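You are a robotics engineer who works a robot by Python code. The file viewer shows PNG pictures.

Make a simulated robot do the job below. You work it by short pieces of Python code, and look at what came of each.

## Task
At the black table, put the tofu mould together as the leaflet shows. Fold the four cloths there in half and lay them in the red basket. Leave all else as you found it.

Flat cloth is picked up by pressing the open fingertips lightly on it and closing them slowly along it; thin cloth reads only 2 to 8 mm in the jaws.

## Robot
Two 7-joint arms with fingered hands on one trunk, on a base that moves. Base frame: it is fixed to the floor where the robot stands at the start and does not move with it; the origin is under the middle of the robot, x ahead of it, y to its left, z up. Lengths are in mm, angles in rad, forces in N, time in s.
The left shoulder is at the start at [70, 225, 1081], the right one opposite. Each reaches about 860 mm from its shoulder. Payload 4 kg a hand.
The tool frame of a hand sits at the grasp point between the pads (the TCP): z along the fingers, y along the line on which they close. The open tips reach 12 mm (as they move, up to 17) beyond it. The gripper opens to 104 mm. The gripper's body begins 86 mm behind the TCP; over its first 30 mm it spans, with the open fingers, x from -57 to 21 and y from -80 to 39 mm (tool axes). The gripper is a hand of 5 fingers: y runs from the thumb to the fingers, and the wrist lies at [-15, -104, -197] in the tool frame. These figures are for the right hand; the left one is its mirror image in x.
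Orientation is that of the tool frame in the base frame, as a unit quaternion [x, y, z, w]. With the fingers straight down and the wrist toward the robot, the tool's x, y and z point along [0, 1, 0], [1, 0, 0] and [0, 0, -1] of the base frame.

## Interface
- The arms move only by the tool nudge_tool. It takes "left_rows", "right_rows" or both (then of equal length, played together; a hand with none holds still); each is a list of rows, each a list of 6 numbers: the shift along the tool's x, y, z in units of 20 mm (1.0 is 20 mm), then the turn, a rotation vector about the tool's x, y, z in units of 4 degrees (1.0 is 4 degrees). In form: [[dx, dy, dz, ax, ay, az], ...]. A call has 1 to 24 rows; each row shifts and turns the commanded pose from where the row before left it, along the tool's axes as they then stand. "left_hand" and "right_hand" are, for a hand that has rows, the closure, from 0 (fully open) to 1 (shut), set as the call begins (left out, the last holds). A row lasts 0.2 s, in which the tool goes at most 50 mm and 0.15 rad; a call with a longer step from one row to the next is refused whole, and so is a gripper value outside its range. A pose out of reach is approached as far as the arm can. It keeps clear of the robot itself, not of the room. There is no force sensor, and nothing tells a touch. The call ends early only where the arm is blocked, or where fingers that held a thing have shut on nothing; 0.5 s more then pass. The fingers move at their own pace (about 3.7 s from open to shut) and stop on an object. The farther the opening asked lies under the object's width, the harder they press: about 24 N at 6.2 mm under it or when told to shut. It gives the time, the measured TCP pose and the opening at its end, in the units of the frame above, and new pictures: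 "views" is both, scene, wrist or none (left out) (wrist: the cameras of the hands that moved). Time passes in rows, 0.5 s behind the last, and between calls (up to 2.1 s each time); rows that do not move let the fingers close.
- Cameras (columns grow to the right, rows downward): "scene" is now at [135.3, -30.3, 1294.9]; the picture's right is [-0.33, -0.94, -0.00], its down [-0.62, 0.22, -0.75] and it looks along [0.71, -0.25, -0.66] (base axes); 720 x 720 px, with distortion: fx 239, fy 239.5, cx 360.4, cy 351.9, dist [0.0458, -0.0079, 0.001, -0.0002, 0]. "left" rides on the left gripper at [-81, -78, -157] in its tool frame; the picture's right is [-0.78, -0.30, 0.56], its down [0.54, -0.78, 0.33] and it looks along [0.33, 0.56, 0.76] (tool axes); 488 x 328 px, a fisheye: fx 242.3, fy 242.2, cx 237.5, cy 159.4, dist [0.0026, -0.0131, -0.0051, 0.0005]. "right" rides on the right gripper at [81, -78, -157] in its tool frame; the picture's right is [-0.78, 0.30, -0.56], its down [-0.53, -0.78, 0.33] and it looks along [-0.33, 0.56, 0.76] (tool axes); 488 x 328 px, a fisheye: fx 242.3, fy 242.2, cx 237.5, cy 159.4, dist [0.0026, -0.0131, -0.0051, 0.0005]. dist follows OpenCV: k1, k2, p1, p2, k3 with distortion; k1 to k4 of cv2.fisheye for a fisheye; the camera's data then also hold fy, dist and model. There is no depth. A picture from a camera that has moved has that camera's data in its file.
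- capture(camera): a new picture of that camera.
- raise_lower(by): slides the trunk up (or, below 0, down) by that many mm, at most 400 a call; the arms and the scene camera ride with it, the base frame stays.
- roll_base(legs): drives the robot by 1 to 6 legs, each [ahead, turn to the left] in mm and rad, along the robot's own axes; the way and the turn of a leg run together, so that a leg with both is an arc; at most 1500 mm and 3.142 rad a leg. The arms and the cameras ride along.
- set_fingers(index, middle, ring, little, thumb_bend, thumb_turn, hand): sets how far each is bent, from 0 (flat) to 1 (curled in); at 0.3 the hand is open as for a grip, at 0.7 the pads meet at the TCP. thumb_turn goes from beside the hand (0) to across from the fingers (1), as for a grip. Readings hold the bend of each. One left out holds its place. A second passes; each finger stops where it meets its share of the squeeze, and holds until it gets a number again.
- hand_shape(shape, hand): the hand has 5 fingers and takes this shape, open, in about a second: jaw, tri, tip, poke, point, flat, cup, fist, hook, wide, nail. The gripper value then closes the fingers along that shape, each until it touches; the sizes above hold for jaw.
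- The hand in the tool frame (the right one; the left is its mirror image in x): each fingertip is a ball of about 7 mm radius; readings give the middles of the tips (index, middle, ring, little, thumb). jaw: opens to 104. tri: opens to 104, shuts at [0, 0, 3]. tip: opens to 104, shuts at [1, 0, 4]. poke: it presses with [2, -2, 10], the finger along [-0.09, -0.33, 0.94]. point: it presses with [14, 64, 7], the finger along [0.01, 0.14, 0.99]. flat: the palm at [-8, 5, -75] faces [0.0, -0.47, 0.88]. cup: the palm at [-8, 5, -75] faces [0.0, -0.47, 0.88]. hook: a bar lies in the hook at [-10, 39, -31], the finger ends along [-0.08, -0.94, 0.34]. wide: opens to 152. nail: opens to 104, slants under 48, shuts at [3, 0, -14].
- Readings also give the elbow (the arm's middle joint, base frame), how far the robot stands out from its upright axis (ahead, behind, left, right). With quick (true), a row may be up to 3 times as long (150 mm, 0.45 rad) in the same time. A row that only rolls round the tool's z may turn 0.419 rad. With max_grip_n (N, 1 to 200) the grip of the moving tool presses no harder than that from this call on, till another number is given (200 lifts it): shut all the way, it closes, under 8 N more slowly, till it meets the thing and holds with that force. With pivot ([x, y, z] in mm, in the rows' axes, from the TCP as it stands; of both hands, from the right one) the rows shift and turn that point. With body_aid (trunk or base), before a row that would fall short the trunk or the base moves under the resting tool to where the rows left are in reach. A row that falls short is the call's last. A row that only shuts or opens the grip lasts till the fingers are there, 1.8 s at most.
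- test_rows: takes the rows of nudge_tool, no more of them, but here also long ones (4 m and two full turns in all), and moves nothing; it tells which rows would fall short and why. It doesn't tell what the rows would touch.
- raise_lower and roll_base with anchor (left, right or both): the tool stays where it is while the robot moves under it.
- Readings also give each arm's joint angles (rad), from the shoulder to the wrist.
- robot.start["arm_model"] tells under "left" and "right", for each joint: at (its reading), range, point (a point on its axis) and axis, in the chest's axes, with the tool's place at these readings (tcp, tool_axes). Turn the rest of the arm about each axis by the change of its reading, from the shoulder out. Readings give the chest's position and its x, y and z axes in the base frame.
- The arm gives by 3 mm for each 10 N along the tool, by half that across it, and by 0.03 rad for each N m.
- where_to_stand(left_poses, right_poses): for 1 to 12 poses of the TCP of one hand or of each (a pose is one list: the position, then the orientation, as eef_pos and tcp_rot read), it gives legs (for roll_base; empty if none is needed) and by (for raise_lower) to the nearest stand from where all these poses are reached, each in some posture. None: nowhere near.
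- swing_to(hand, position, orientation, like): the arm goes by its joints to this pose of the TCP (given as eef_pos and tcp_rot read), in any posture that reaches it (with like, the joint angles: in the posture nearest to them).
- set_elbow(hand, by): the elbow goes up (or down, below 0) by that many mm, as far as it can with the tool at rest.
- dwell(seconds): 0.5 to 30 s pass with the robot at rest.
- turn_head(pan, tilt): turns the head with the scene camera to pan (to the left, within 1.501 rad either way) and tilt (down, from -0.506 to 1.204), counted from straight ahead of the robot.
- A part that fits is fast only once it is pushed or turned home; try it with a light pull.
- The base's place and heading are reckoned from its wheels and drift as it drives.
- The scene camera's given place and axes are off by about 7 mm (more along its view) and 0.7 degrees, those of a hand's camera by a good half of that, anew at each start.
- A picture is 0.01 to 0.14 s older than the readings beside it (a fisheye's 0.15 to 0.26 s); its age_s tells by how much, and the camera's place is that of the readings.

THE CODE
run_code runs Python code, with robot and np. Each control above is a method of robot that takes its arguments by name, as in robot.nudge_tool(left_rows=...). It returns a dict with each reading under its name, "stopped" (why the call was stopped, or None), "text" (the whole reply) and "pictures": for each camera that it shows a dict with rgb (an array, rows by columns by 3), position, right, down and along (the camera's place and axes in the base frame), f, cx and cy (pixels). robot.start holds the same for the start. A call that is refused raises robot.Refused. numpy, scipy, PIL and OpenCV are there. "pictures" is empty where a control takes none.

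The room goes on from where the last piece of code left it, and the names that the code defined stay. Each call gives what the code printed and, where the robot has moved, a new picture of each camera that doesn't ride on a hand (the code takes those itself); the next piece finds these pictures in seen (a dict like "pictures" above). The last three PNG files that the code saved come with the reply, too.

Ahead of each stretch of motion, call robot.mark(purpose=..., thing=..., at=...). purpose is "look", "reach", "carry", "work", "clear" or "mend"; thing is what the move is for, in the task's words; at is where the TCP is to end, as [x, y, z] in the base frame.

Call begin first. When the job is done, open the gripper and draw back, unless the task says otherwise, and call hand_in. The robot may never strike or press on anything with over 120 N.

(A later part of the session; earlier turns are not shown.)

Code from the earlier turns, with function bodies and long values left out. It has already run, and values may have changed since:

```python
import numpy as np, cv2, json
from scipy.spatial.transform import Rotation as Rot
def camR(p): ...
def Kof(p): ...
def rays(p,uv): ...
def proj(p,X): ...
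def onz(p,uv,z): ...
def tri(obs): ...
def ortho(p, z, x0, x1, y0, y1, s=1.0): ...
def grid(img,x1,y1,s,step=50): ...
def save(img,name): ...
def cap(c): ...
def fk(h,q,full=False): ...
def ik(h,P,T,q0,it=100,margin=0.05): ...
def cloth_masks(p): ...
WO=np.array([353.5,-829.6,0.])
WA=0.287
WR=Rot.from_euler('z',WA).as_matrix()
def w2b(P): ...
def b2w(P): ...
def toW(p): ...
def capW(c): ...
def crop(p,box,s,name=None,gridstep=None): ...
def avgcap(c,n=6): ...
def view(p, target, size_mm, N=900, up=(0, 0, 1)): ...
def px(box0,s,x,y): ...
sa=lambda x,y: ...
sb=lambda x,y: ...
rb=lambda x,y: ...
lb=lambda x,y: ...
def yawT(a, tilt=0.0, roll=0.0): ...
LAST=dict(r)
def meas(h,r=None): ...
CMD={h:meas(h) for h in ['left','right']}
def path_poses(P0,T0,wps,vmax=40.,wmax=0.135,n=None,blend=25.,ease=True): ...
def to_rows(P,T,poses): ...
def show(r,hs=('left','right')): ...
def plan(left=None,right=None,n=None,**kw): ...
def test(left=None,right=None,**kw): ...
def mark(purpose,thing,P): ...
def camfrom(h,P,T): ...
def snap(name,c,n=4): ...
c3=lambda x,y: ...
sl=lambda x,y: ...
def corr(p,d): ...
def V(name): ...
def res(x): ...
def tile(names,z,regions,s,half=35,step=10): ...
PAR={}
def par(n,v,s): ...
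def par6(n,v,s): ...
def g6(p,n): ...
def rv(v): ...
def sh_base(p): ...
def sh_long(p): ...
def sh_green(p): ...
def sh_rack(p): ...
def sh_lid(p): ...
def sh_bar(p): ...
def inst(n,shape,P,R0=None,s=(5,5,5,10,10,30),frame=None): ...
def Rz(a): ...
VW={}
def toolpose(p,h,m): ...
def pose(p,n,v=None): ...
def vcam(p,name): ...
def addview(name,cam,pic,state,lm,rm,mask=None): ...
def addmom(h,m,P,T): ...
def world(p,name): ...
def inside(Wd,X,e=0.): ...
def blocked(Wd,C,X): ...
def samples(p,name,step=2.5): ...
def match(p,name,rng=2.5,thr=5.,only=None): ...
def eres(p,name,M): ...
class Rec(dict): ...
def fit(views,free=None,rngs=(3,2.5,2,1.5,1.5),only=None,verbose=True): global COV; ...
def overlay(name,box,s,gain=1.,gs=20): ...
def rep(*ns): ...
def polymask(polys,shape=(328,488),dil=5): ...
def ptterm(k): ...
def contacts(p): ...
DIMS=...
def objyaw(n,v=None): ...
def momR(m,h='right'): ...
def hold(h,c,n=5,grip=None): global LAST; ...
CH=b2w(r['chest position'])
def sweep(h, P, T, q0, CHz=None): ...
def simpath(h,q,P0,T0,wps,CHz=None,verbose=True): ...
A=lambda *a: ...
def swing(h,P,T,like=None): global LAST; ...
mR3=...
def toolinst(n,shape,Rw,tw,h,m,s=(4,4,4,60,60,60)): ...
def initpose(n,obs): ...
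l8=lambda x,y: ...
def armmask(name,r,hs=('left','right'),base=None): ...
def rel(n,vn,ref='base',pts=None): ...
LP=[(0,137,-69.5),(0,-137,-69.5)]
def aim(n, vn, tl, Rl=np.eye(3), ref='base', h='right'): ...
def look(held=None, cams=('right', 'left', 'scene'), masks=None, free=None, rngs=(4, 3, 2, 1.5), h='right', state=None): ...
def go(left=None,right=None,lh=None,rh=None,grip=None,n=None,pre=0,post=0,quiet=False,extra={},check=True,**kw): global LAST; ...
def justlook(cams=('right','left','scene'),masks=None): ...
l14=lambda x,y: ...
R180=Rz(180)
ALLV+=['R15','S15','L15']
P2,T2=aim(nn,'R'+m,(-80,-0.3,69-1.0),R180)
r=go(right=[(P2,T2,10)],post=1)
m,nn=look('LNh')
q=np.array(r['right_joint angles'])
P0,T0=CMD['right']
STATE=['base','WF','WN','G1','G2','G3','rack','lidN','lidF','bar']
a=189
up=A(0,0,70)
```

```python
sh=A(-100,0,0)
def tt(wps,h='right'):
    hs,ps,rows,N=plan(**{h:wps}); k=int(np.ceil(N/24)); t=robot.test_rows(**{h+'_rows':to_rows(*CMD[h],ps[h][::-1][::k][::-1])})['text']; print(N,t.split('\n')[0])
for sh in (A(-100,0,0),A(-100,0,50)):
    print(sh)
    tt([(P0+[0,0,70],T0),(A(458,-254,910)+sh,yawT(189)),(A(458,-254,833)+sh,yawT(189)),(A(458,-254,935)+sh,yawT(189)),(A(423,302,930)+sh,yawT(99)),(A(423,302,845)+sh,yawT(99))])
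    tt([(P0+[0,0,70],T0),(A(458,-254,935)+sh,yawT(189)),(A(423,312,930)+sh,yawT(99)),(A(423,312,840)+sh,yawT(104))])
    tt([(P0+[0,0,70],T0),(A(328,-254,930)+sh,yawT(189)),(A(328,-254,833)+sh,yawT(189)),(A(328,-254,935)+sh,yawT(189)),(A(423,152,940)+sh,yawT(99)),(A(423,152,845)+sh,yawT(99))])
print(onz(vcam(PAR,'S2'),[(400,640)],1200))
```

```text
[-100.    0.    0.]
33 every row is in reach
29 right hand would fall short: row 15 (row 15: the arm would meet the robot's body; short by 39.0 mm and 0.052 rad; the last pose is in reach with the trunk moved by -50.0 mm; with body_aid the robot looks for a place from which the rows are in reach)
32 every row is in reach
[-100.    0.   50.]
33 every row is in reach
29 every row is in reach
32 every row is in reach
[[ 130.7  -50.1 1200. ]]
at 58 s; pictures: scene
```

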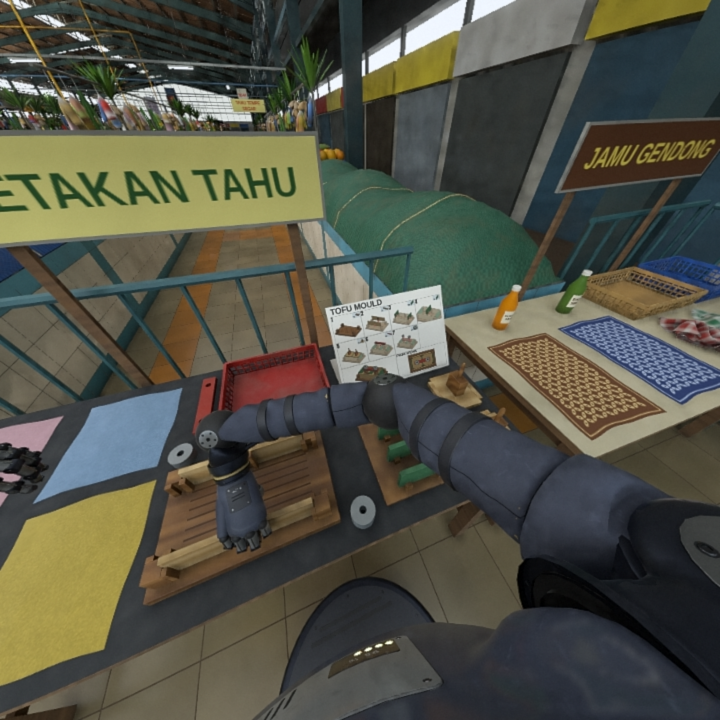

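```python
def stand(dx,th,dz=0):
    dy=dx*np.tan(th/2); M=Rz(-np.degrees(th))
    return lambda P,T:(M@(A(*P)-A(dx,dy,dz)),M@T)
for dx,th in ((120,0.0),(120,0.12),(120,0.2)):
    f=stand(dx,th); print(dx,th); up=(P0+[0,0,70],T0)
    tt([up,f((458,-254,935),yawT(189)),f((458,-254,833),yawT(189)),f((458,-254,935),yawT(189)),f((423,320,930),yawT(99)),f((423,320,835),yawT(106))])
    tt([up,f((328,-254,930),yawT(189)),f((328,-254,833),yawT(189)),f((328,-254,935),yawT(189)),f((423,152,940),yawT(99)),f((423,152,845),yawT(99))])
    tt([up,f((532,-497,980),yawT(99)),f((532,-497,835),yawT(99)),f((532,-497,980),yawT(99)),f((423,227,980),yawT(99)),f((423,227,850),yawT(99))])
    tt([up,f((363,-487,980),yawT(189)),f((363,-487,835),yawT(189)),f((363,-487,980),yawT(189)),f((423,77,980),yawT(99)),f((423,77,850),yawT(99))])
    tt([f((772,297,900),yawT(-90,0,-25)),f((772,297,787),yawT(-90,0,-25))],'left')
    tt([f((772,297,900),yawT(-90,0,25)),f((772,297,787),yawT(-90,0,25))],'left')
print(yawT(-90,0,25)[:,2]*100)
```

```text
120 0.0
34 right hand would fall short: row 16, 17 (row 16: the arm would meet the robot's body; short by 10.0 mm and 0.017 rad; the last pose is in reach with the trunk moved by -200.0 mm; with body_aid the robot looks for a place from which the rows are in reach)
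32 every row is in reach
48 every row is in reach
43 every row is in reach
11 left hand would fall short: row 6, 7, 8, 9, 10, 11 (row 6: the arm is stretched; short by 40.0 mm and 0.07 rad; no clear posture reaches the last pose from here; it does with the base 200.0 mm ahead and 0.0 to the left; with body_aid the robot looks for a place from which the rows are in reach)
11 every row is in reach
120 0.12
36 every row is in reach
33 every row is in reach
49 every row is in reach
44 every row is in reach
13 left hand would fall short: row 7, 8, 9, 10, 11, 12, 13 (row 7: the arm is stretched; short by 36.0 mm and 0.052 rad; no clear posture reaches the last pose from here; it does with the base 200.0 mm ahead and 0.0 to the left; with body_aid the robot looks for a place from which the rows are in reach)
13 every row is in reach
120 0.2
36 every row is in reach
34 right hand would fall short: row 7, 10, 11 (row 7: joint 4 at its end (1 is at the shoulder); short by 48.0 mm and 0.017 rad; another posture of the arm reaches the last pose; with body_aid the robot looks for a place from which the rows are in reach)
50 every row is in reach
45 every row is in reach
15 left hand would fall short: row 8, 9, 10, 11, 12, 13, 14, 15 (row 8: the arm is stretched; short by 29.0 mm and 0.035 rad; no clear posture reaches the last pose from here; it does with the base 200.0 mm ahead and 0.0 to the left and the trunk moved by -150.0; with body_aid the robot looks for a place from which the rows are in reach)
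15 every row is in reach
[ 42.3   0.  -90.6]
at 58 s; pictures: scene
```

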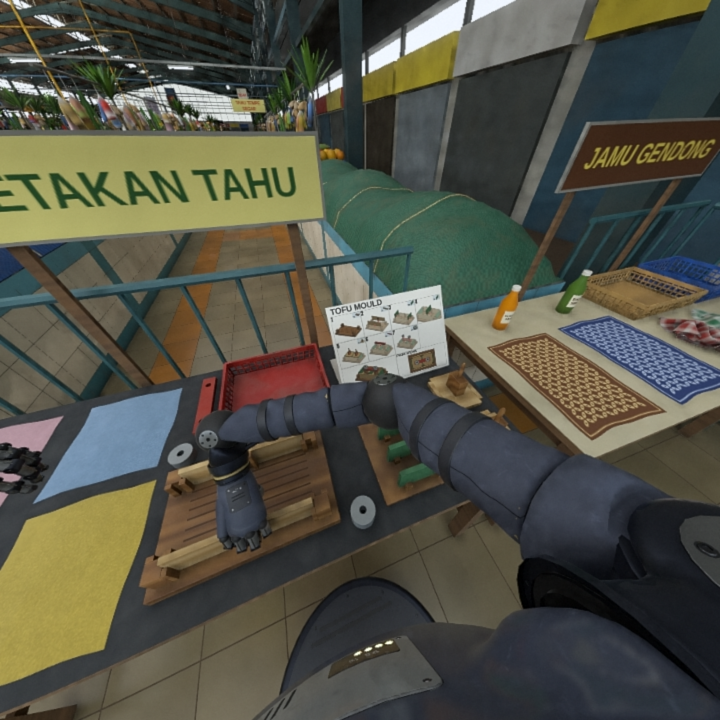

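```python
cL=vcam(PAR,'L3'); c14=vcam(PAR,'R15'); c18=vcam(PAR,'R18')
print(tri([(cL,c3(1118,139)),(vcam(PAR,'R14'),c3(361,296))]))
X,_=tri([(cL,c3(1118,139)),(vcam(PAR,'R14'),c3(361,296))])
print(onz(cL,[c3(1147,183),c3(1222,253),c3(1277,215)],X[2]))
im=crop(VW['R18']['pic'],(100,0,400,150),4); c=c18
for x0,col in ((0,(255,0,0)),(50,(0,255,0)),(100,(0,255,255))):
    for z in (700,780,860):
        uv=proj(c,[(x0,y,z) for y in range(-100,101,10)])
        for u in uv: cv2.circle(im,(int((u[0]-100)*4),int(u[1]*4)),2,col,-1)
im2=crop(VW['L3']['pic'],(300,0,488,150),4)
save(np.hstack([im,im2]),'a.png')
```

```text
(array([ -91.3, -217.9,  234.7]), [array([-0.1,  0.3]), array([ 0.2, -0.3])])
[[ -64.8 -110.3  234.7]
 [ -68.6   68.8  234.7]
 [-193.4   71.2  234.7]]
at 58 s; pictures: a.png
```

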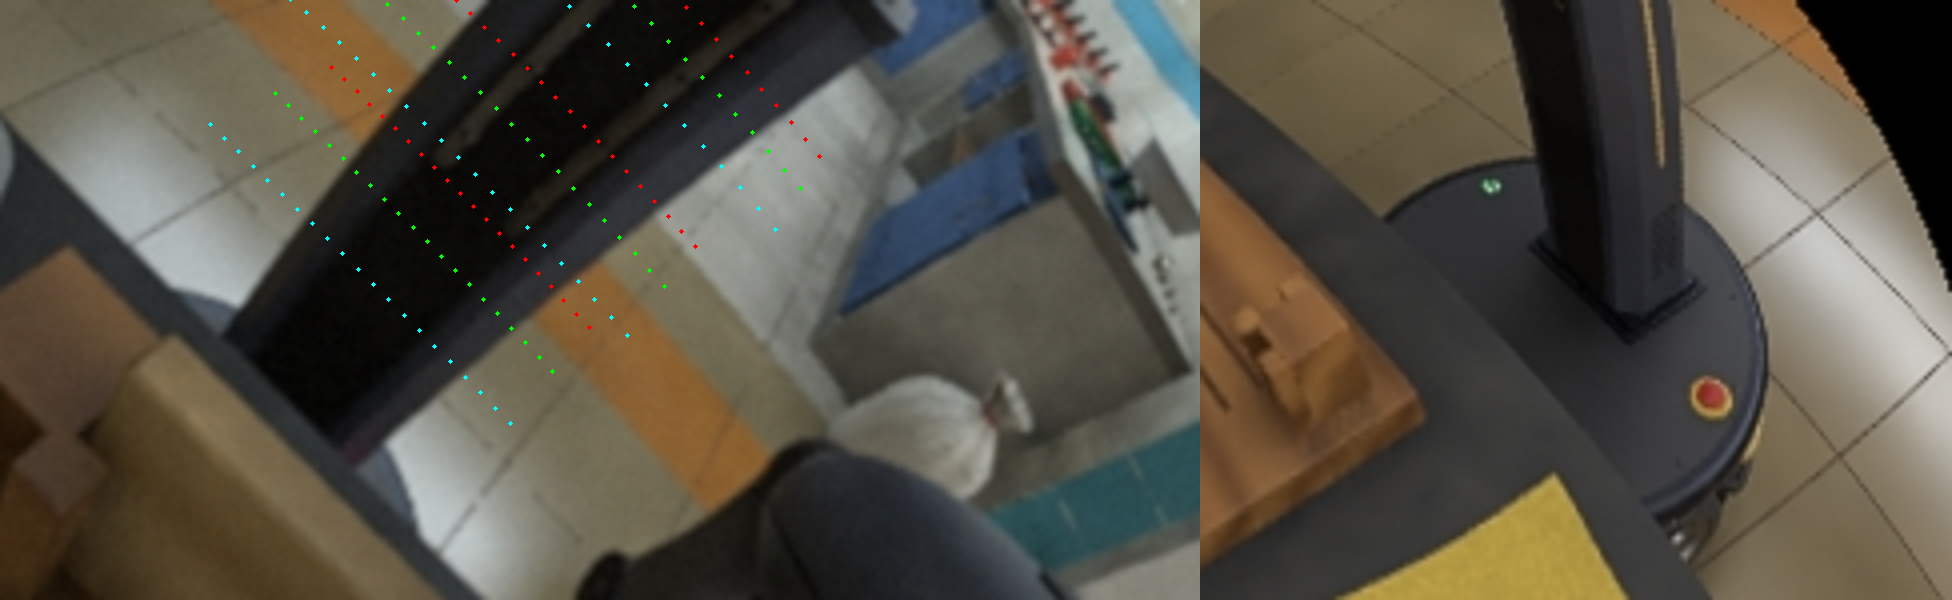

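```python
P0,T0=CMD['right']
mark("clear","second long side of the tofu mould",P0+[0,0,80])
r=go(right=[(P0+[0,0,25],T0,15),(P0+[0,0,80],T0)],rh=0.66,pre=3)
def rebase(fn):
    # run a base or trunk move and let the commanded poses ride along
    global LAST,CH
    old={h:meas(h) for h in CMD}
    r=fn(); LAST=dict(r); CH=b2w(r['chest position'])
    for h in CMD:
        P,T=meas(h); CMD[h]=(P,T)
    print(r['stopped'],r['robot x, y, heading'] if 'robot x, y, heading' in r else '',CH); return r
mark("reach","green end of the tofu mould",(445,165,926))
r=rebase(lambda: robot.roll_base(legs=[[120,0.12]])); show(r)
m=justlook(masks={'right':mR3})
save(overlay('S'+m,(130,380,600,700),3),'a.png'); save(overlay('R'+m,(0,0,488,328),2.5,1.3),'b.png'); save(overlay('L'+m,(0,0,488,328),2.5),'c.png')
```

```text
t 60.8 stopped None
right P [341.7 120.  926.3] err [0.6 0.7 0.3] rot err(deg,W) [0.25, 0.06, -0.3] open 35.7 q [1.26, -0.11, -1.54, 1.31, 1.92, -1.69, -1.86] elbow [ 383. -167. 1132.]
None [468.6, -787.7, 0.403] [ 120.1    8.4 1230.2]
t 62.6 stopped None
left P [ 535.5  551.1 1010.9] err [0. 0. 0.] rot err(deg,W) [0.0, 0.0, 0.0] open 103.8 q [1.1, 1.22, -0.94, 1.14, 2.0, -1.73, -1.62] elbow [ 245.  557. 1183.]
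right P [442.9 166.5 926.4] err [0. 0. 0.] rot err(deg,W) [0.0, 0.0, 0.0] open 35.7 q [1.26, -0.11, -1.54, 1.31, 1.92, -1.69, -1.86] elbow [ 519. -113. 1132.]
at 63 s; pictures: scene, a.png, b.png, c.png
```

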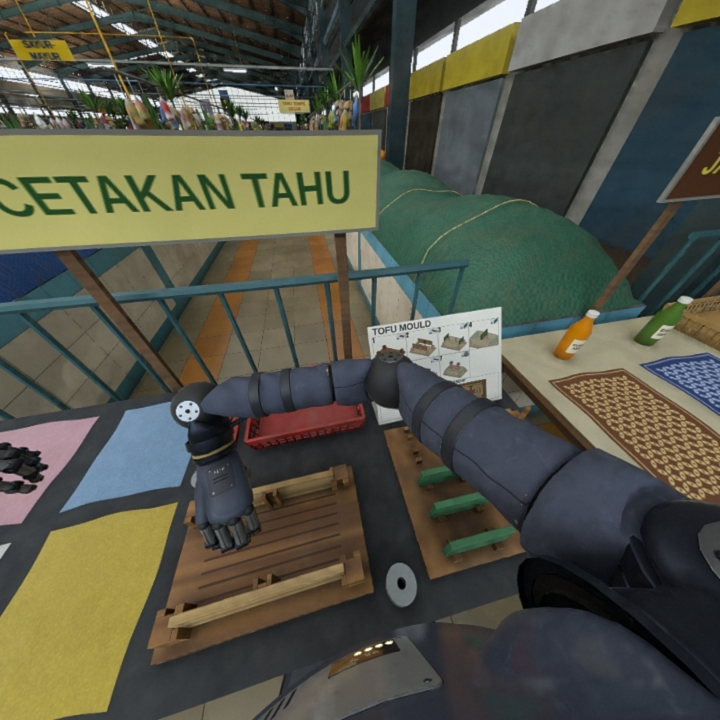

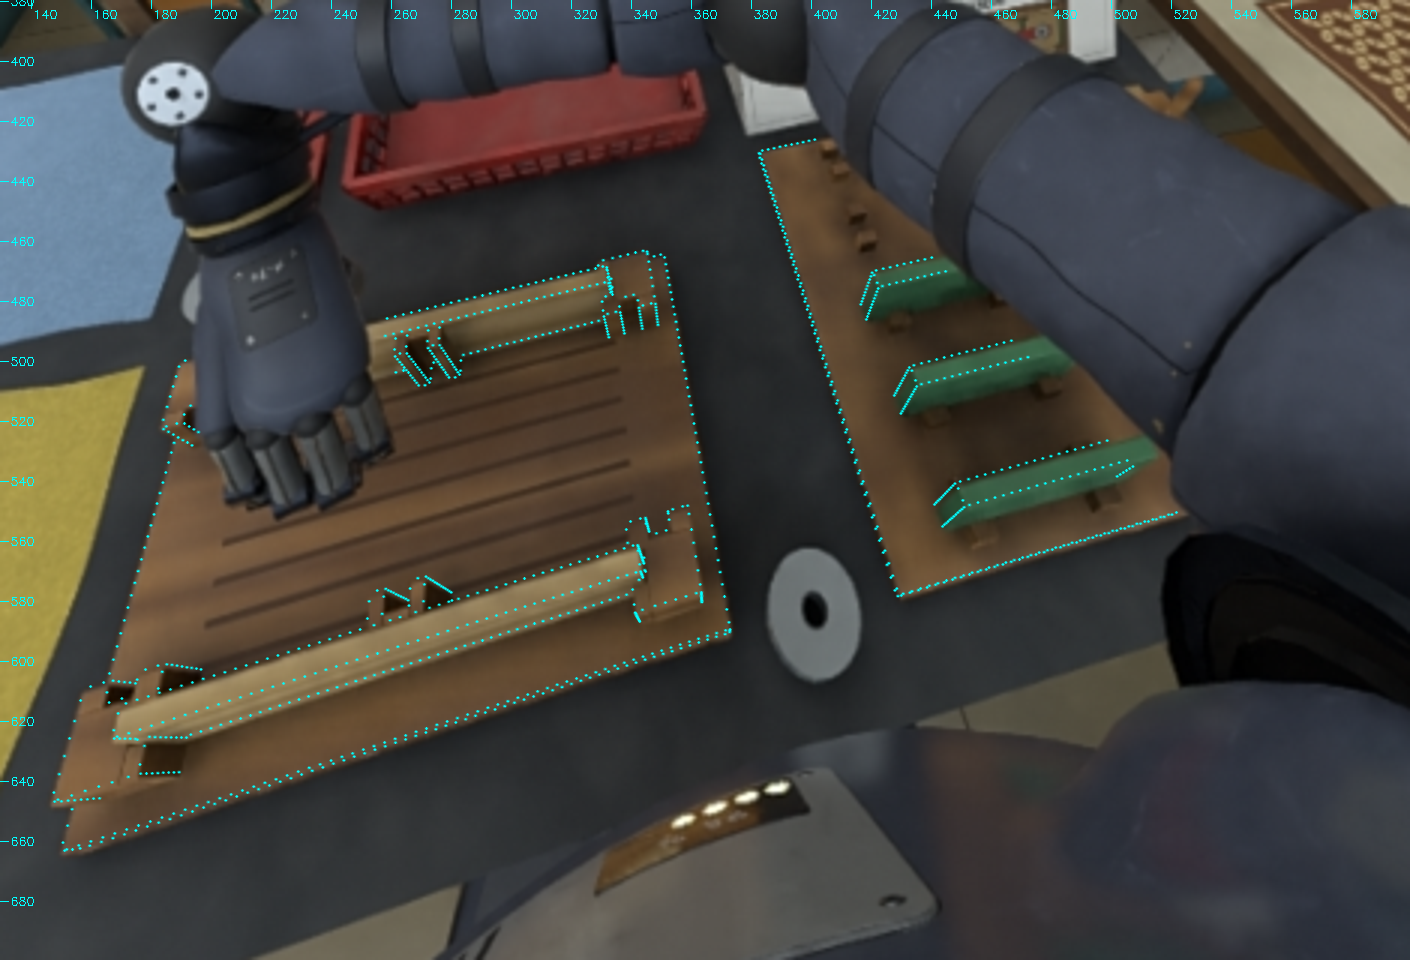

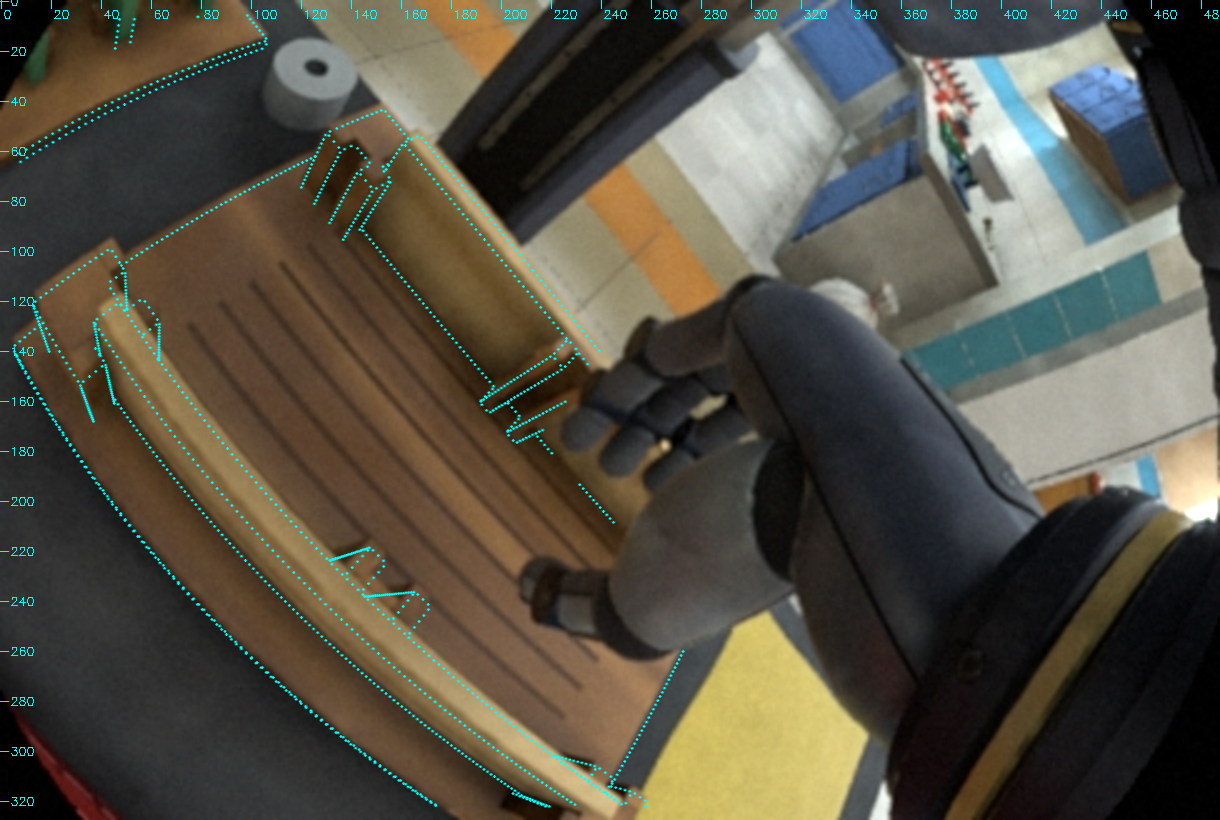

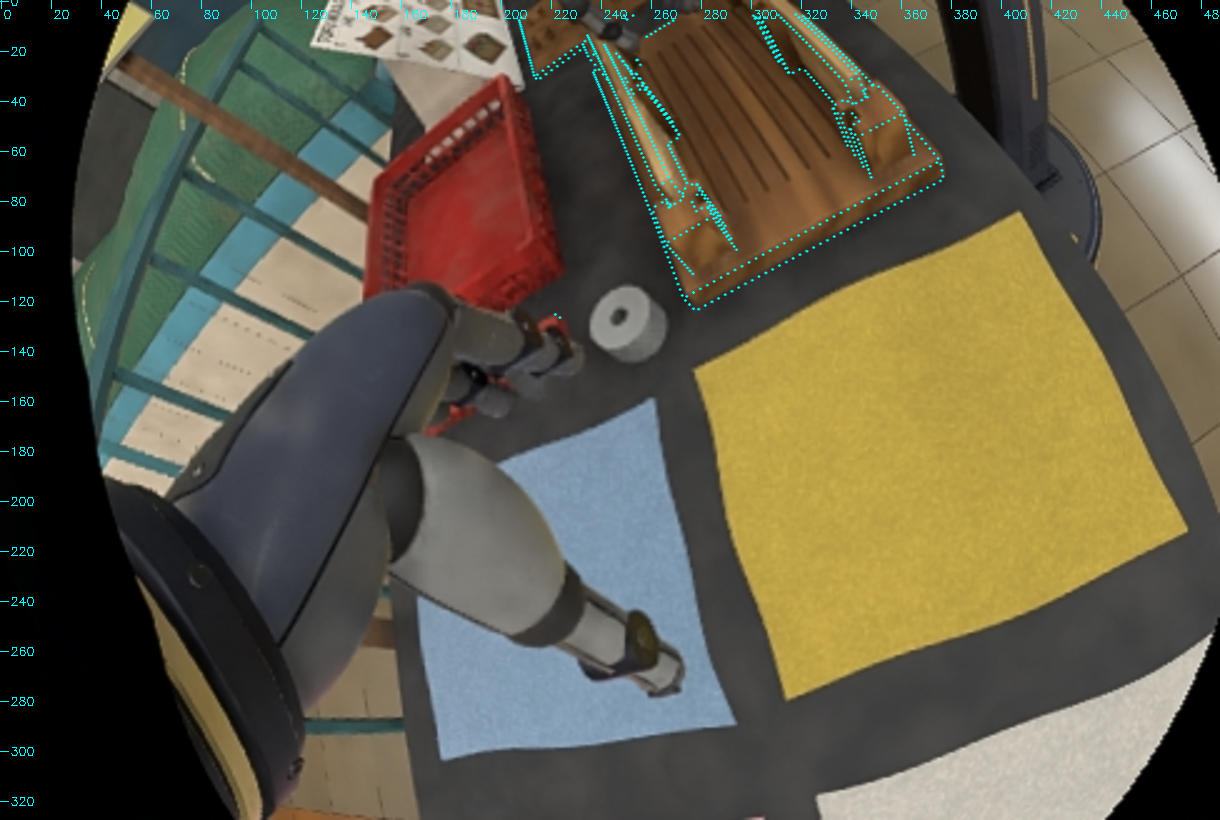

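```python
_vcam0=vcam
def vcam(p,name):
    q=_vcam0(p,name)
    if VW[name].get('odo'):
        M=rv([0,0,p['odo.c']/1000]); c=A(CH[0],CH[1],0); q['position']=M@(q['position']-c)+c+[p['odo.x'],p['odo.y'],0]
        for k in('right','down','along'): q[k]=M@q[k]
    return q
def register(m,cams='RLS',rngs=(5,4,3,2,1.5),free=()):
    global WO,WA,WR,CH
    par('odo.x',0,10);par('odo.y',0,10);par('odo.c',0,20)
    vs=[c+m for c in cams]
    for v in vs: VW[v]['odo']=True
    fit(vs,free=['odo'],rngs=rngs); fit(vs,free=['odo','n_right_'+m,'n_left_'+m,'n_S'+m]+list(free),rngs=(2,1.5))
    rep('odo.x','odo.y','odo.c','n_right_'+m,'n_left_'+m,'n_S'+m)
    M=rv([0,0,PAR['odo.c']/1000]); c=A(CH[0],CH[1],0); d=c-M@c+[PAR['odo.x'],PAR['odo.y'],0]
    # new W = M @ old W + d
    WA=WA-PAR['odo.c']/1000; WRn=Rot.from_euler('z',WA).as_matrix(); WO=WO-WRn@d; WR=WRn
    for h in CMD: CMD[h]=(M@CMD[h][0]+d,M@CMD[h][1])
    CH=M@CH+d
    for v in vs: VW[v]['odo']=False; del VW[v]
def sh_long(p):
    t,L,H=p['pt']/2,p['LL']/2,p['PH']
    B=[((-t,-L,-H),(t,L,0))]
    for s in (1,-1):
        ys=sorted([s*p['rw0'],s*p['rw1']]); B.append(((-t-p['rd'],ys[0],-H),(-t,ys[1],-p['rtop'])))
    return B
register(m,free=['WF','WN'])
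m=justlook(masks={'right':mR3}); ALLV+=['R'+m,'L'+m,'S'+m,'R18']
par('rX',105,5); PAR['bar.x']=777
fit(ALLV,rngs=(2.5,2,1.5)); rep(*DIMS,*STATE,'cal_right','n_right_'+m)
save(overlay('S'+m,(130,440,540,670),3.6),'a.png'); save(overlay('R'+m,(0,0,300,328),4,1.3),'b.png')
```

```text
{'R19': (1222, 0.55), 'L19': (639, 0.4), 'S19': (887, 0.32)}
{'R19': (1228, 0.23), 'L19': (639, 0.23), 'S19': (886, 0.19)}
odo.x=2.77(0.36) odo.y=1.63(0.42) odo.c=0.63(0.68) 
 n_right_19 [-0.3  0.8 -1.   1.5  0.7  0.2] +- [0.3 0.3 0.2 0.9 1.1 0.8] 
 n_left_19 [ 0.6 -0.2 -0.2  0.6 -0.7  0.7] +- [0.4 0.4 0.4 0.9 1.1 0.9] 
 n_S19 [ 0.4  0.2  0.  -0.3  0.6 -0.8] +- [0.3 0.3 0.3 0.6 0.6 0.6] 
{'S2': (1324, 0.14), 'L2': (765, 0.16), 'R2': (1386, 0.16), 'L3': (908, 0.21), 'R3': (786, 0.18), 'R4': (799, 0.19), 'R5': (1010, 0.18), 'R6': (665, 0.22), 'R8': (894, 0.19), 'L8': (632, 0.18), 'S8': (537, 0.15), 'R9': (874, 0.18), 'L9': (540, 0.17), 'R12': (786, 0.19), 'L12': (503, 0.17), 'R13': (711, 0.18), 'S13': (1055, 0.14), 'L13': (887, 0.2), 'R15': (801, 0.21), 'S15': (715, 0.17), 'L15': (866, 0.21), 'R20': (1233, 0.24), 'L20': (642, 0.21), 'S20': (886, 0.18), 'R18': (717, 0.19)}
zt=780.09(1.01) bLx=114.75(0.13) bLy=184.67(0.17) bH=22.10(0.31) a0=60.24(0.07) ae=69.07(0.10) am=80.01(0.10) a3=99.95(0.10) b0=130.23(0.13) be=139.02(0.17) bm=149.94(0.14) b3=169.94(0.15) pH=48.36(0.15) sw=14.46(0.08) pt=11.55(0.06) LL=273.83(0.29) PH=68.89(0.23) rw0=7.19(0.07) rw1=14.94(0.08) rd=13.97(0.09) rtop=-0.26(0.22) GL=133.16(0.38) GH=69.01(0.49) kH=6.99(0.42) lt=14.70(0.36) lX=67.45(0.18) lY=71.72(0.25) lnx=14.33(0.39) lny=13.60(0.33) hX=15.67(0.16) hY=27.46(0.16) hH=63.22(0.38) rX=103.71(0.71) rY=23.69(0.40) rH=13.86(0.94) 
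 base [422.3 151.4 802.2  -1.   -0.2   4.5] +- [0.2 0.2 1.  0.5 0.6 0.9] 
 WF [79.7 -0.2 70.1 -0.3 -3.9  1.4] +- [0.2 0.2 0.3 2.  2.8 1.3] 
 WN [-80.6  -0.3  70.3  -1.   -0.5   1.1] +- [0.2 0.2 0.4 2.4 4.1 1.8] 
 G1 [ 458.3 -254.3  856.2   -0.3   -4.9    5.5] +- [0.3 0.4 1.  1.9 4.5 2.3] 
 G2 [ 393.4 -254.1  856.2    0.2   -1.4    6.9] +- [0.4 0.4 1.1 1.9 6.5 3.2] 
 G3 [ 328.3 -253.8  856.2    0.1   -0.9    9. ] +- [0.4 0.5 1.1 2.  6.4 2.9] 
 rack [ 458.4 -254.6  787.2   -0.2   -0.     7.3] +- [0.4 0.4 1.  0.7 0.7 1.6] 
 lidN [ 365.  -487.8  794.8    0.     0.     9.9] +- [0.5 0.6 1.1 0.7 0.7 3.9] 
 lidF [ 533.1 -497.2  794.9   -0.     0.     8.4] +- [0.5 0.5 1.  0.7 0.7 3.5] 
 bar [777.5 292.  794.   -0.    0.    5.4] +- [0.8 0.6 1.3 0.7 0.7 3.4] 
 cal_right [ 3.3  2.1  4.7 -3.1  3.1 -2.7] +- [0.7 0.4 0.7 1.  0.9 0.8] 
 n_right_20 [-0.1 -0.  -0.8  1.   0.3  0.3] +- [0.3 0.3 0.3 1.  1.1 0.8]
at 63 s; pictures: a.png, b.png
```

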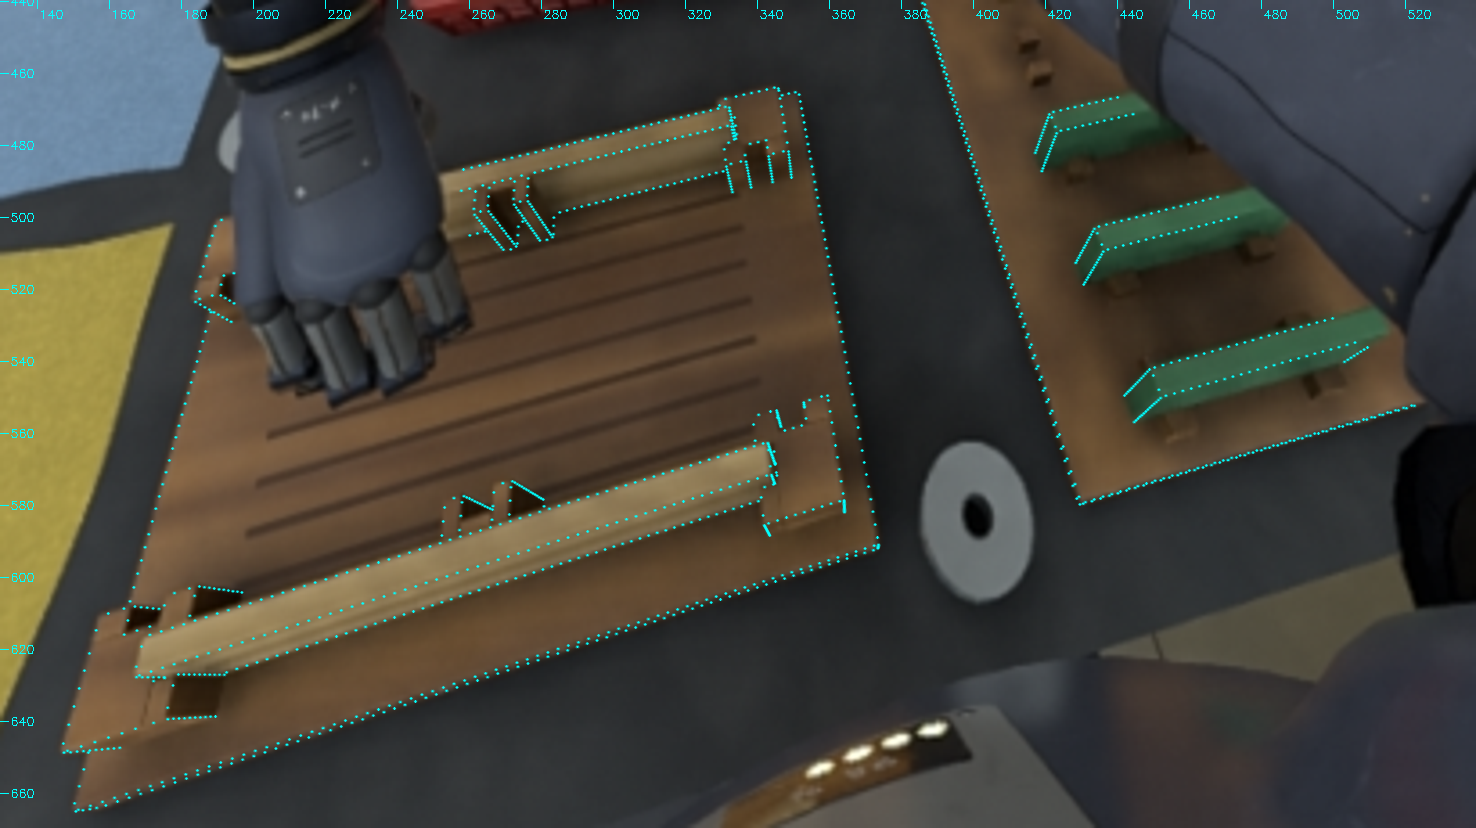

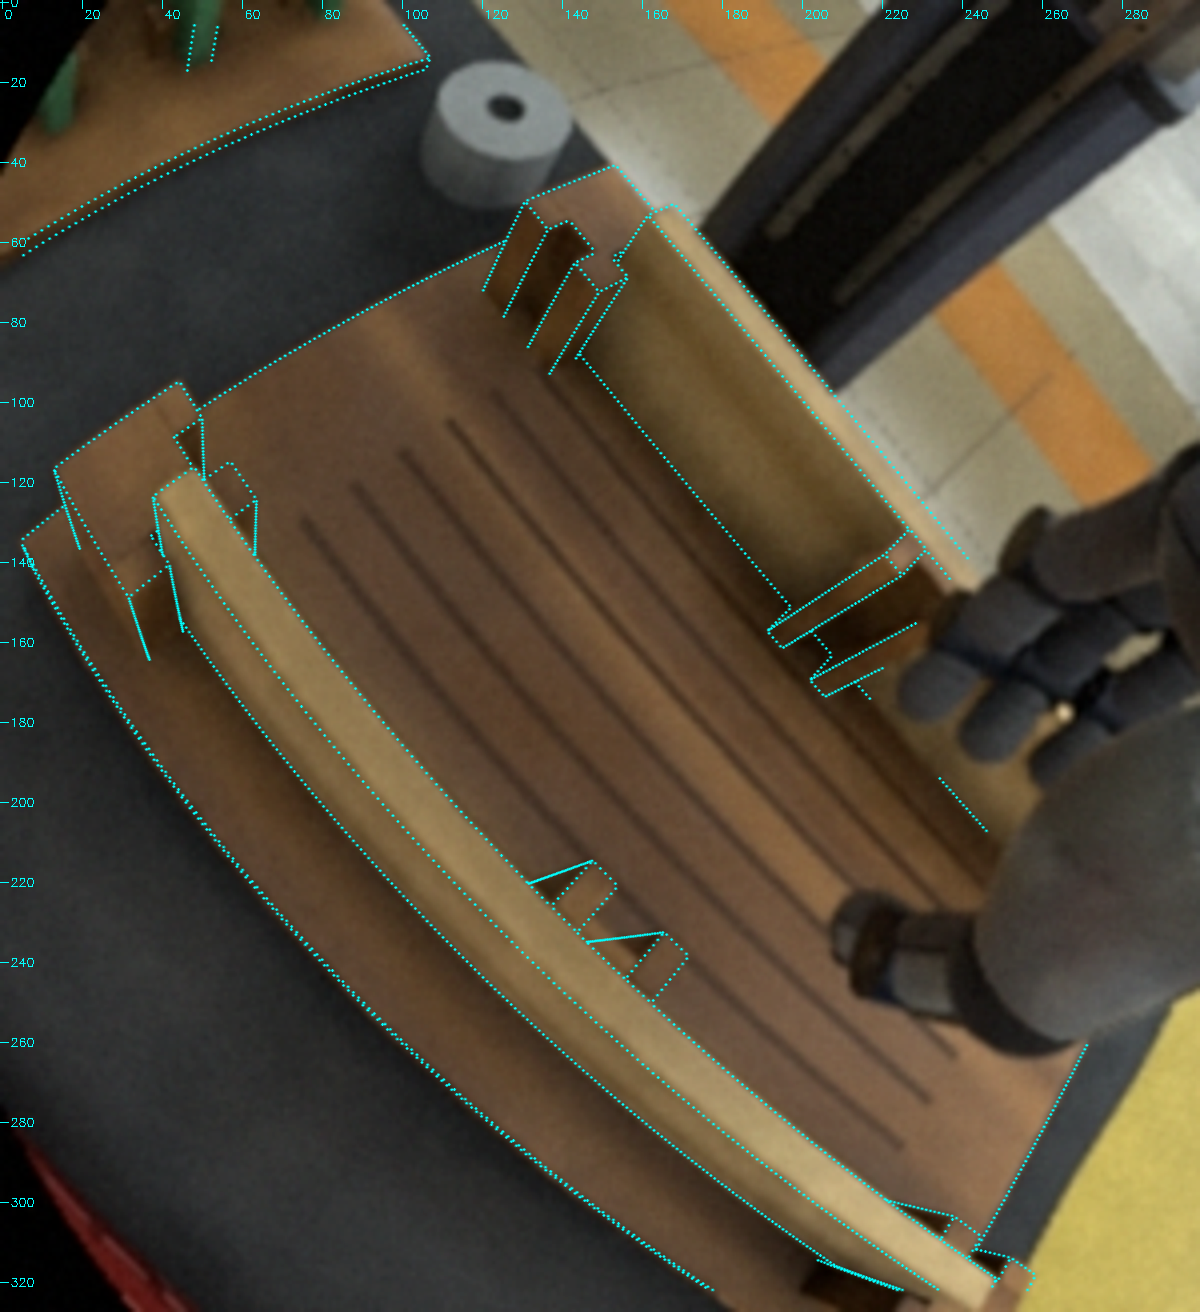

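```python
def reach_green(n,via,thing):
    R_,t_=pose(PAR,n); g=t_+R_@A(0,0,-23); Tg=yawT(objyaw(n)+189.5)
    mark("reach",thing,g)
    r=go(right=via+[(g+[0,0,65],Tg),(g,Tg,22)],post=1)
    m,_=look(masks={'right':mR3},free=[n],rngs=(3,2,1.5))
    P,T=toolpose(PAR,'right',m); print('board in tool',T.T@(pose(PAR,n)[1]-P),'n',g6(PAR,'n_right_'+m))
    save(overlay('R'+m,(0,0,488,328),2.5,1.3),'a.png'); return m
m=reach_green('G1',[(A(455,-170,922),yawT(190))],"green end of the tofu mould")
```

```text
t 66.1 stopped None
right P [ 458.  -254.   833.2] err [-0.4  0.2 -0. ] rot err(deg,W) [-0.23, 0.26, 0.21] open 35.7 q [1.07, 1.08, -1.62, 1.94, 1.65, -1.64, -2.31] elbow [ 406. -465. 1146.]
{'R21': (754, 0.27), 'L21': (709, 0.22), 'S21': (1007, 0.17)}
board in tool [  0.5   0.3 -23.2] n [ 0.4 -0.1 -0.2  0.5 -0.1  0.9]
at 66 s; pictures: scene, a.png
```

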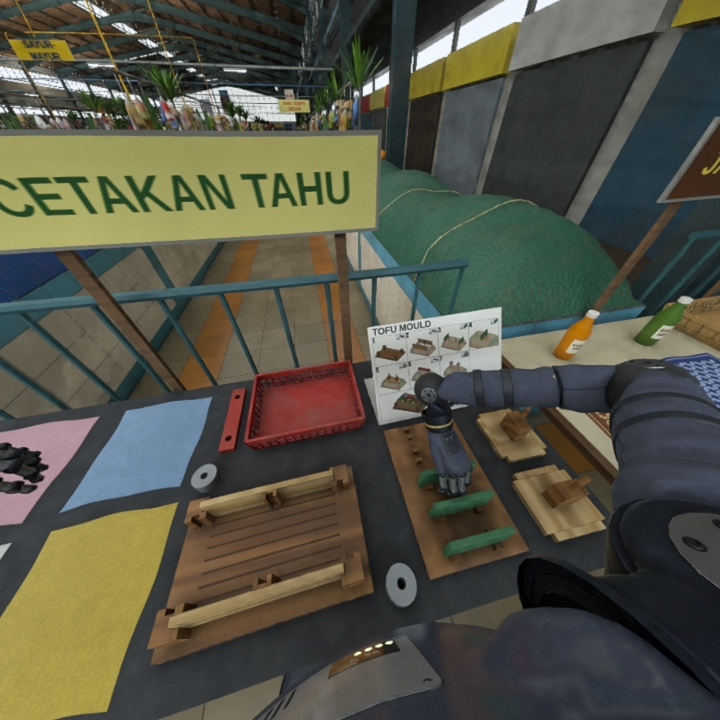

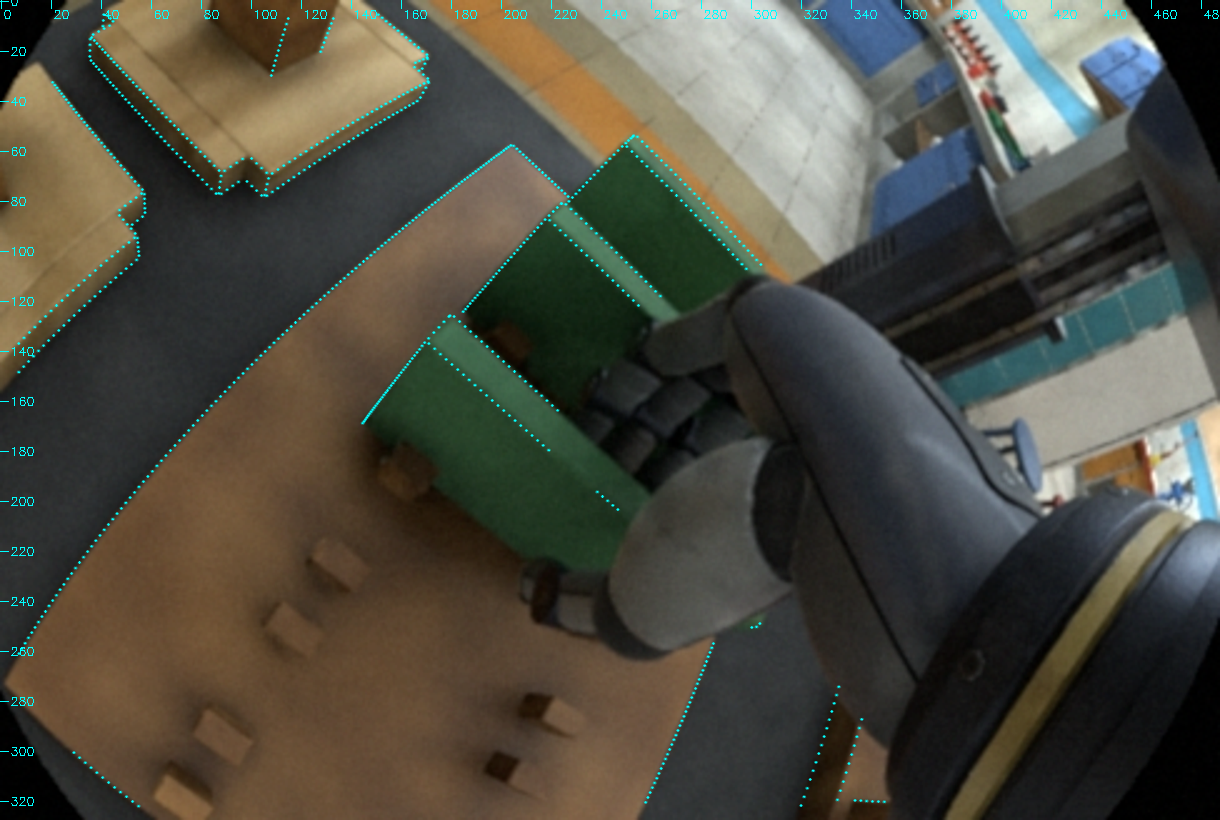

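```python
RM=Rz(-90); GP=[(0,66.6,-69.5),(0,-66.6,-69.5)]
def carry_green(n,m,yl,zbot,thing):
    global STATE
    toolinst(n+'h','green',*pose(PAR,n),'right',m)
    Rb,tb=pose(PAR,'base'); yb=objyaw('base'); P0,T0=CMD['right']
    hov=tb+Rb@A(0,yl,zbot+46.5); Th=yawT(yb+99.5); zc=max(945,hov[2]+12)
    wps=[(P0+[0,0,25],None,15),(A(P0[0],P0[1],zc-15),None),(A(hov[0],hov[1]-15,zc),Th),(hov,Th,20)]
    tt(wps)
    hold('right',1.0,6)
    mark("carry",thing,hov)
    r=go(right=wps,post=1); print(r['right_fingertips'])
    STATE=[n+'h' if s==n else s for s in STATE]
    m,nn=look(n+'h',rngs=(6,5,4,3,2,1.5)); rel(nn,'R'+m,pts=GP)
    views3(m); return m,nn
def views3(m,sbox=(110,430,400,670),lbox=(220,0,420,140)):
    save(overlay('R'+m,(40,30,400,328),3.6,1.4),'a.png'); save(overlay('S'+m,sbox,4.5,1.2),'b.png'); save(overlay('L'+m,lbox,6,1.1),'c.png')
m,nn=carry_green('G1',m,150,48+10,"green end of the tofu mould")
```

```text
21 every row is in reach
t 68.7 stopped None
right P [ 458.7 -254.5  833.1] err [ 0.3 -0.2 -0.1] rot err(deg,W) [-0.23, 0.26, 0.31] open 6.4 q [1.07, 1.07, -1.62, 1.94, 1.65, -1.64, -2.31] elbow [ 406. -465. 1146.]
[[5.0, 12.6, 4.4], [-11.7, 10.1, 4.3], [-26.5, 7.3, -0.5], [-42.2, 8.3, -11.8], [0.4, -10.1, 2.9]] [0.66, 0.68, 0.7, 0.7, 0.68, 1.0]
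t 73.5 stopped None
right P [423.5 301.7 906.7] err [0.4 0.2 0.2] rot err(deg,W) [-0.09, 0.35, 0.2] open 5.8 q [1.2, -0.14, -1.62, 1.55, 1.15, -0.92, 0.1] elbow [ 512. -104. 1113.]
[[5.0, 12.6, 4.4], [-12.9, 9.1, 4.1], [-26.8, 6.1, -0.3], [-42.2, 8.3, -11.8], [0.1, -8.9, 2.4]]
{'R22': (806, 0.23), 'L22': (564, 0.22), 'S22': (875, 0.18)}
in-hand change [ -0.1   2.9  -0.6  43.  -23.7  69.1] +- [0.2 0.2 0.3 4.4 4.6 3.4]
G1h_22 in base [ -2.7 151.7 128.6] rot deg [-0.93, -3.34, -93.9]
[[ 65.5 143.8  61.1]
 [-67.4 152.9  57.3]]
at 73 s; pictures: scene, a.png, b.png, c.png
```

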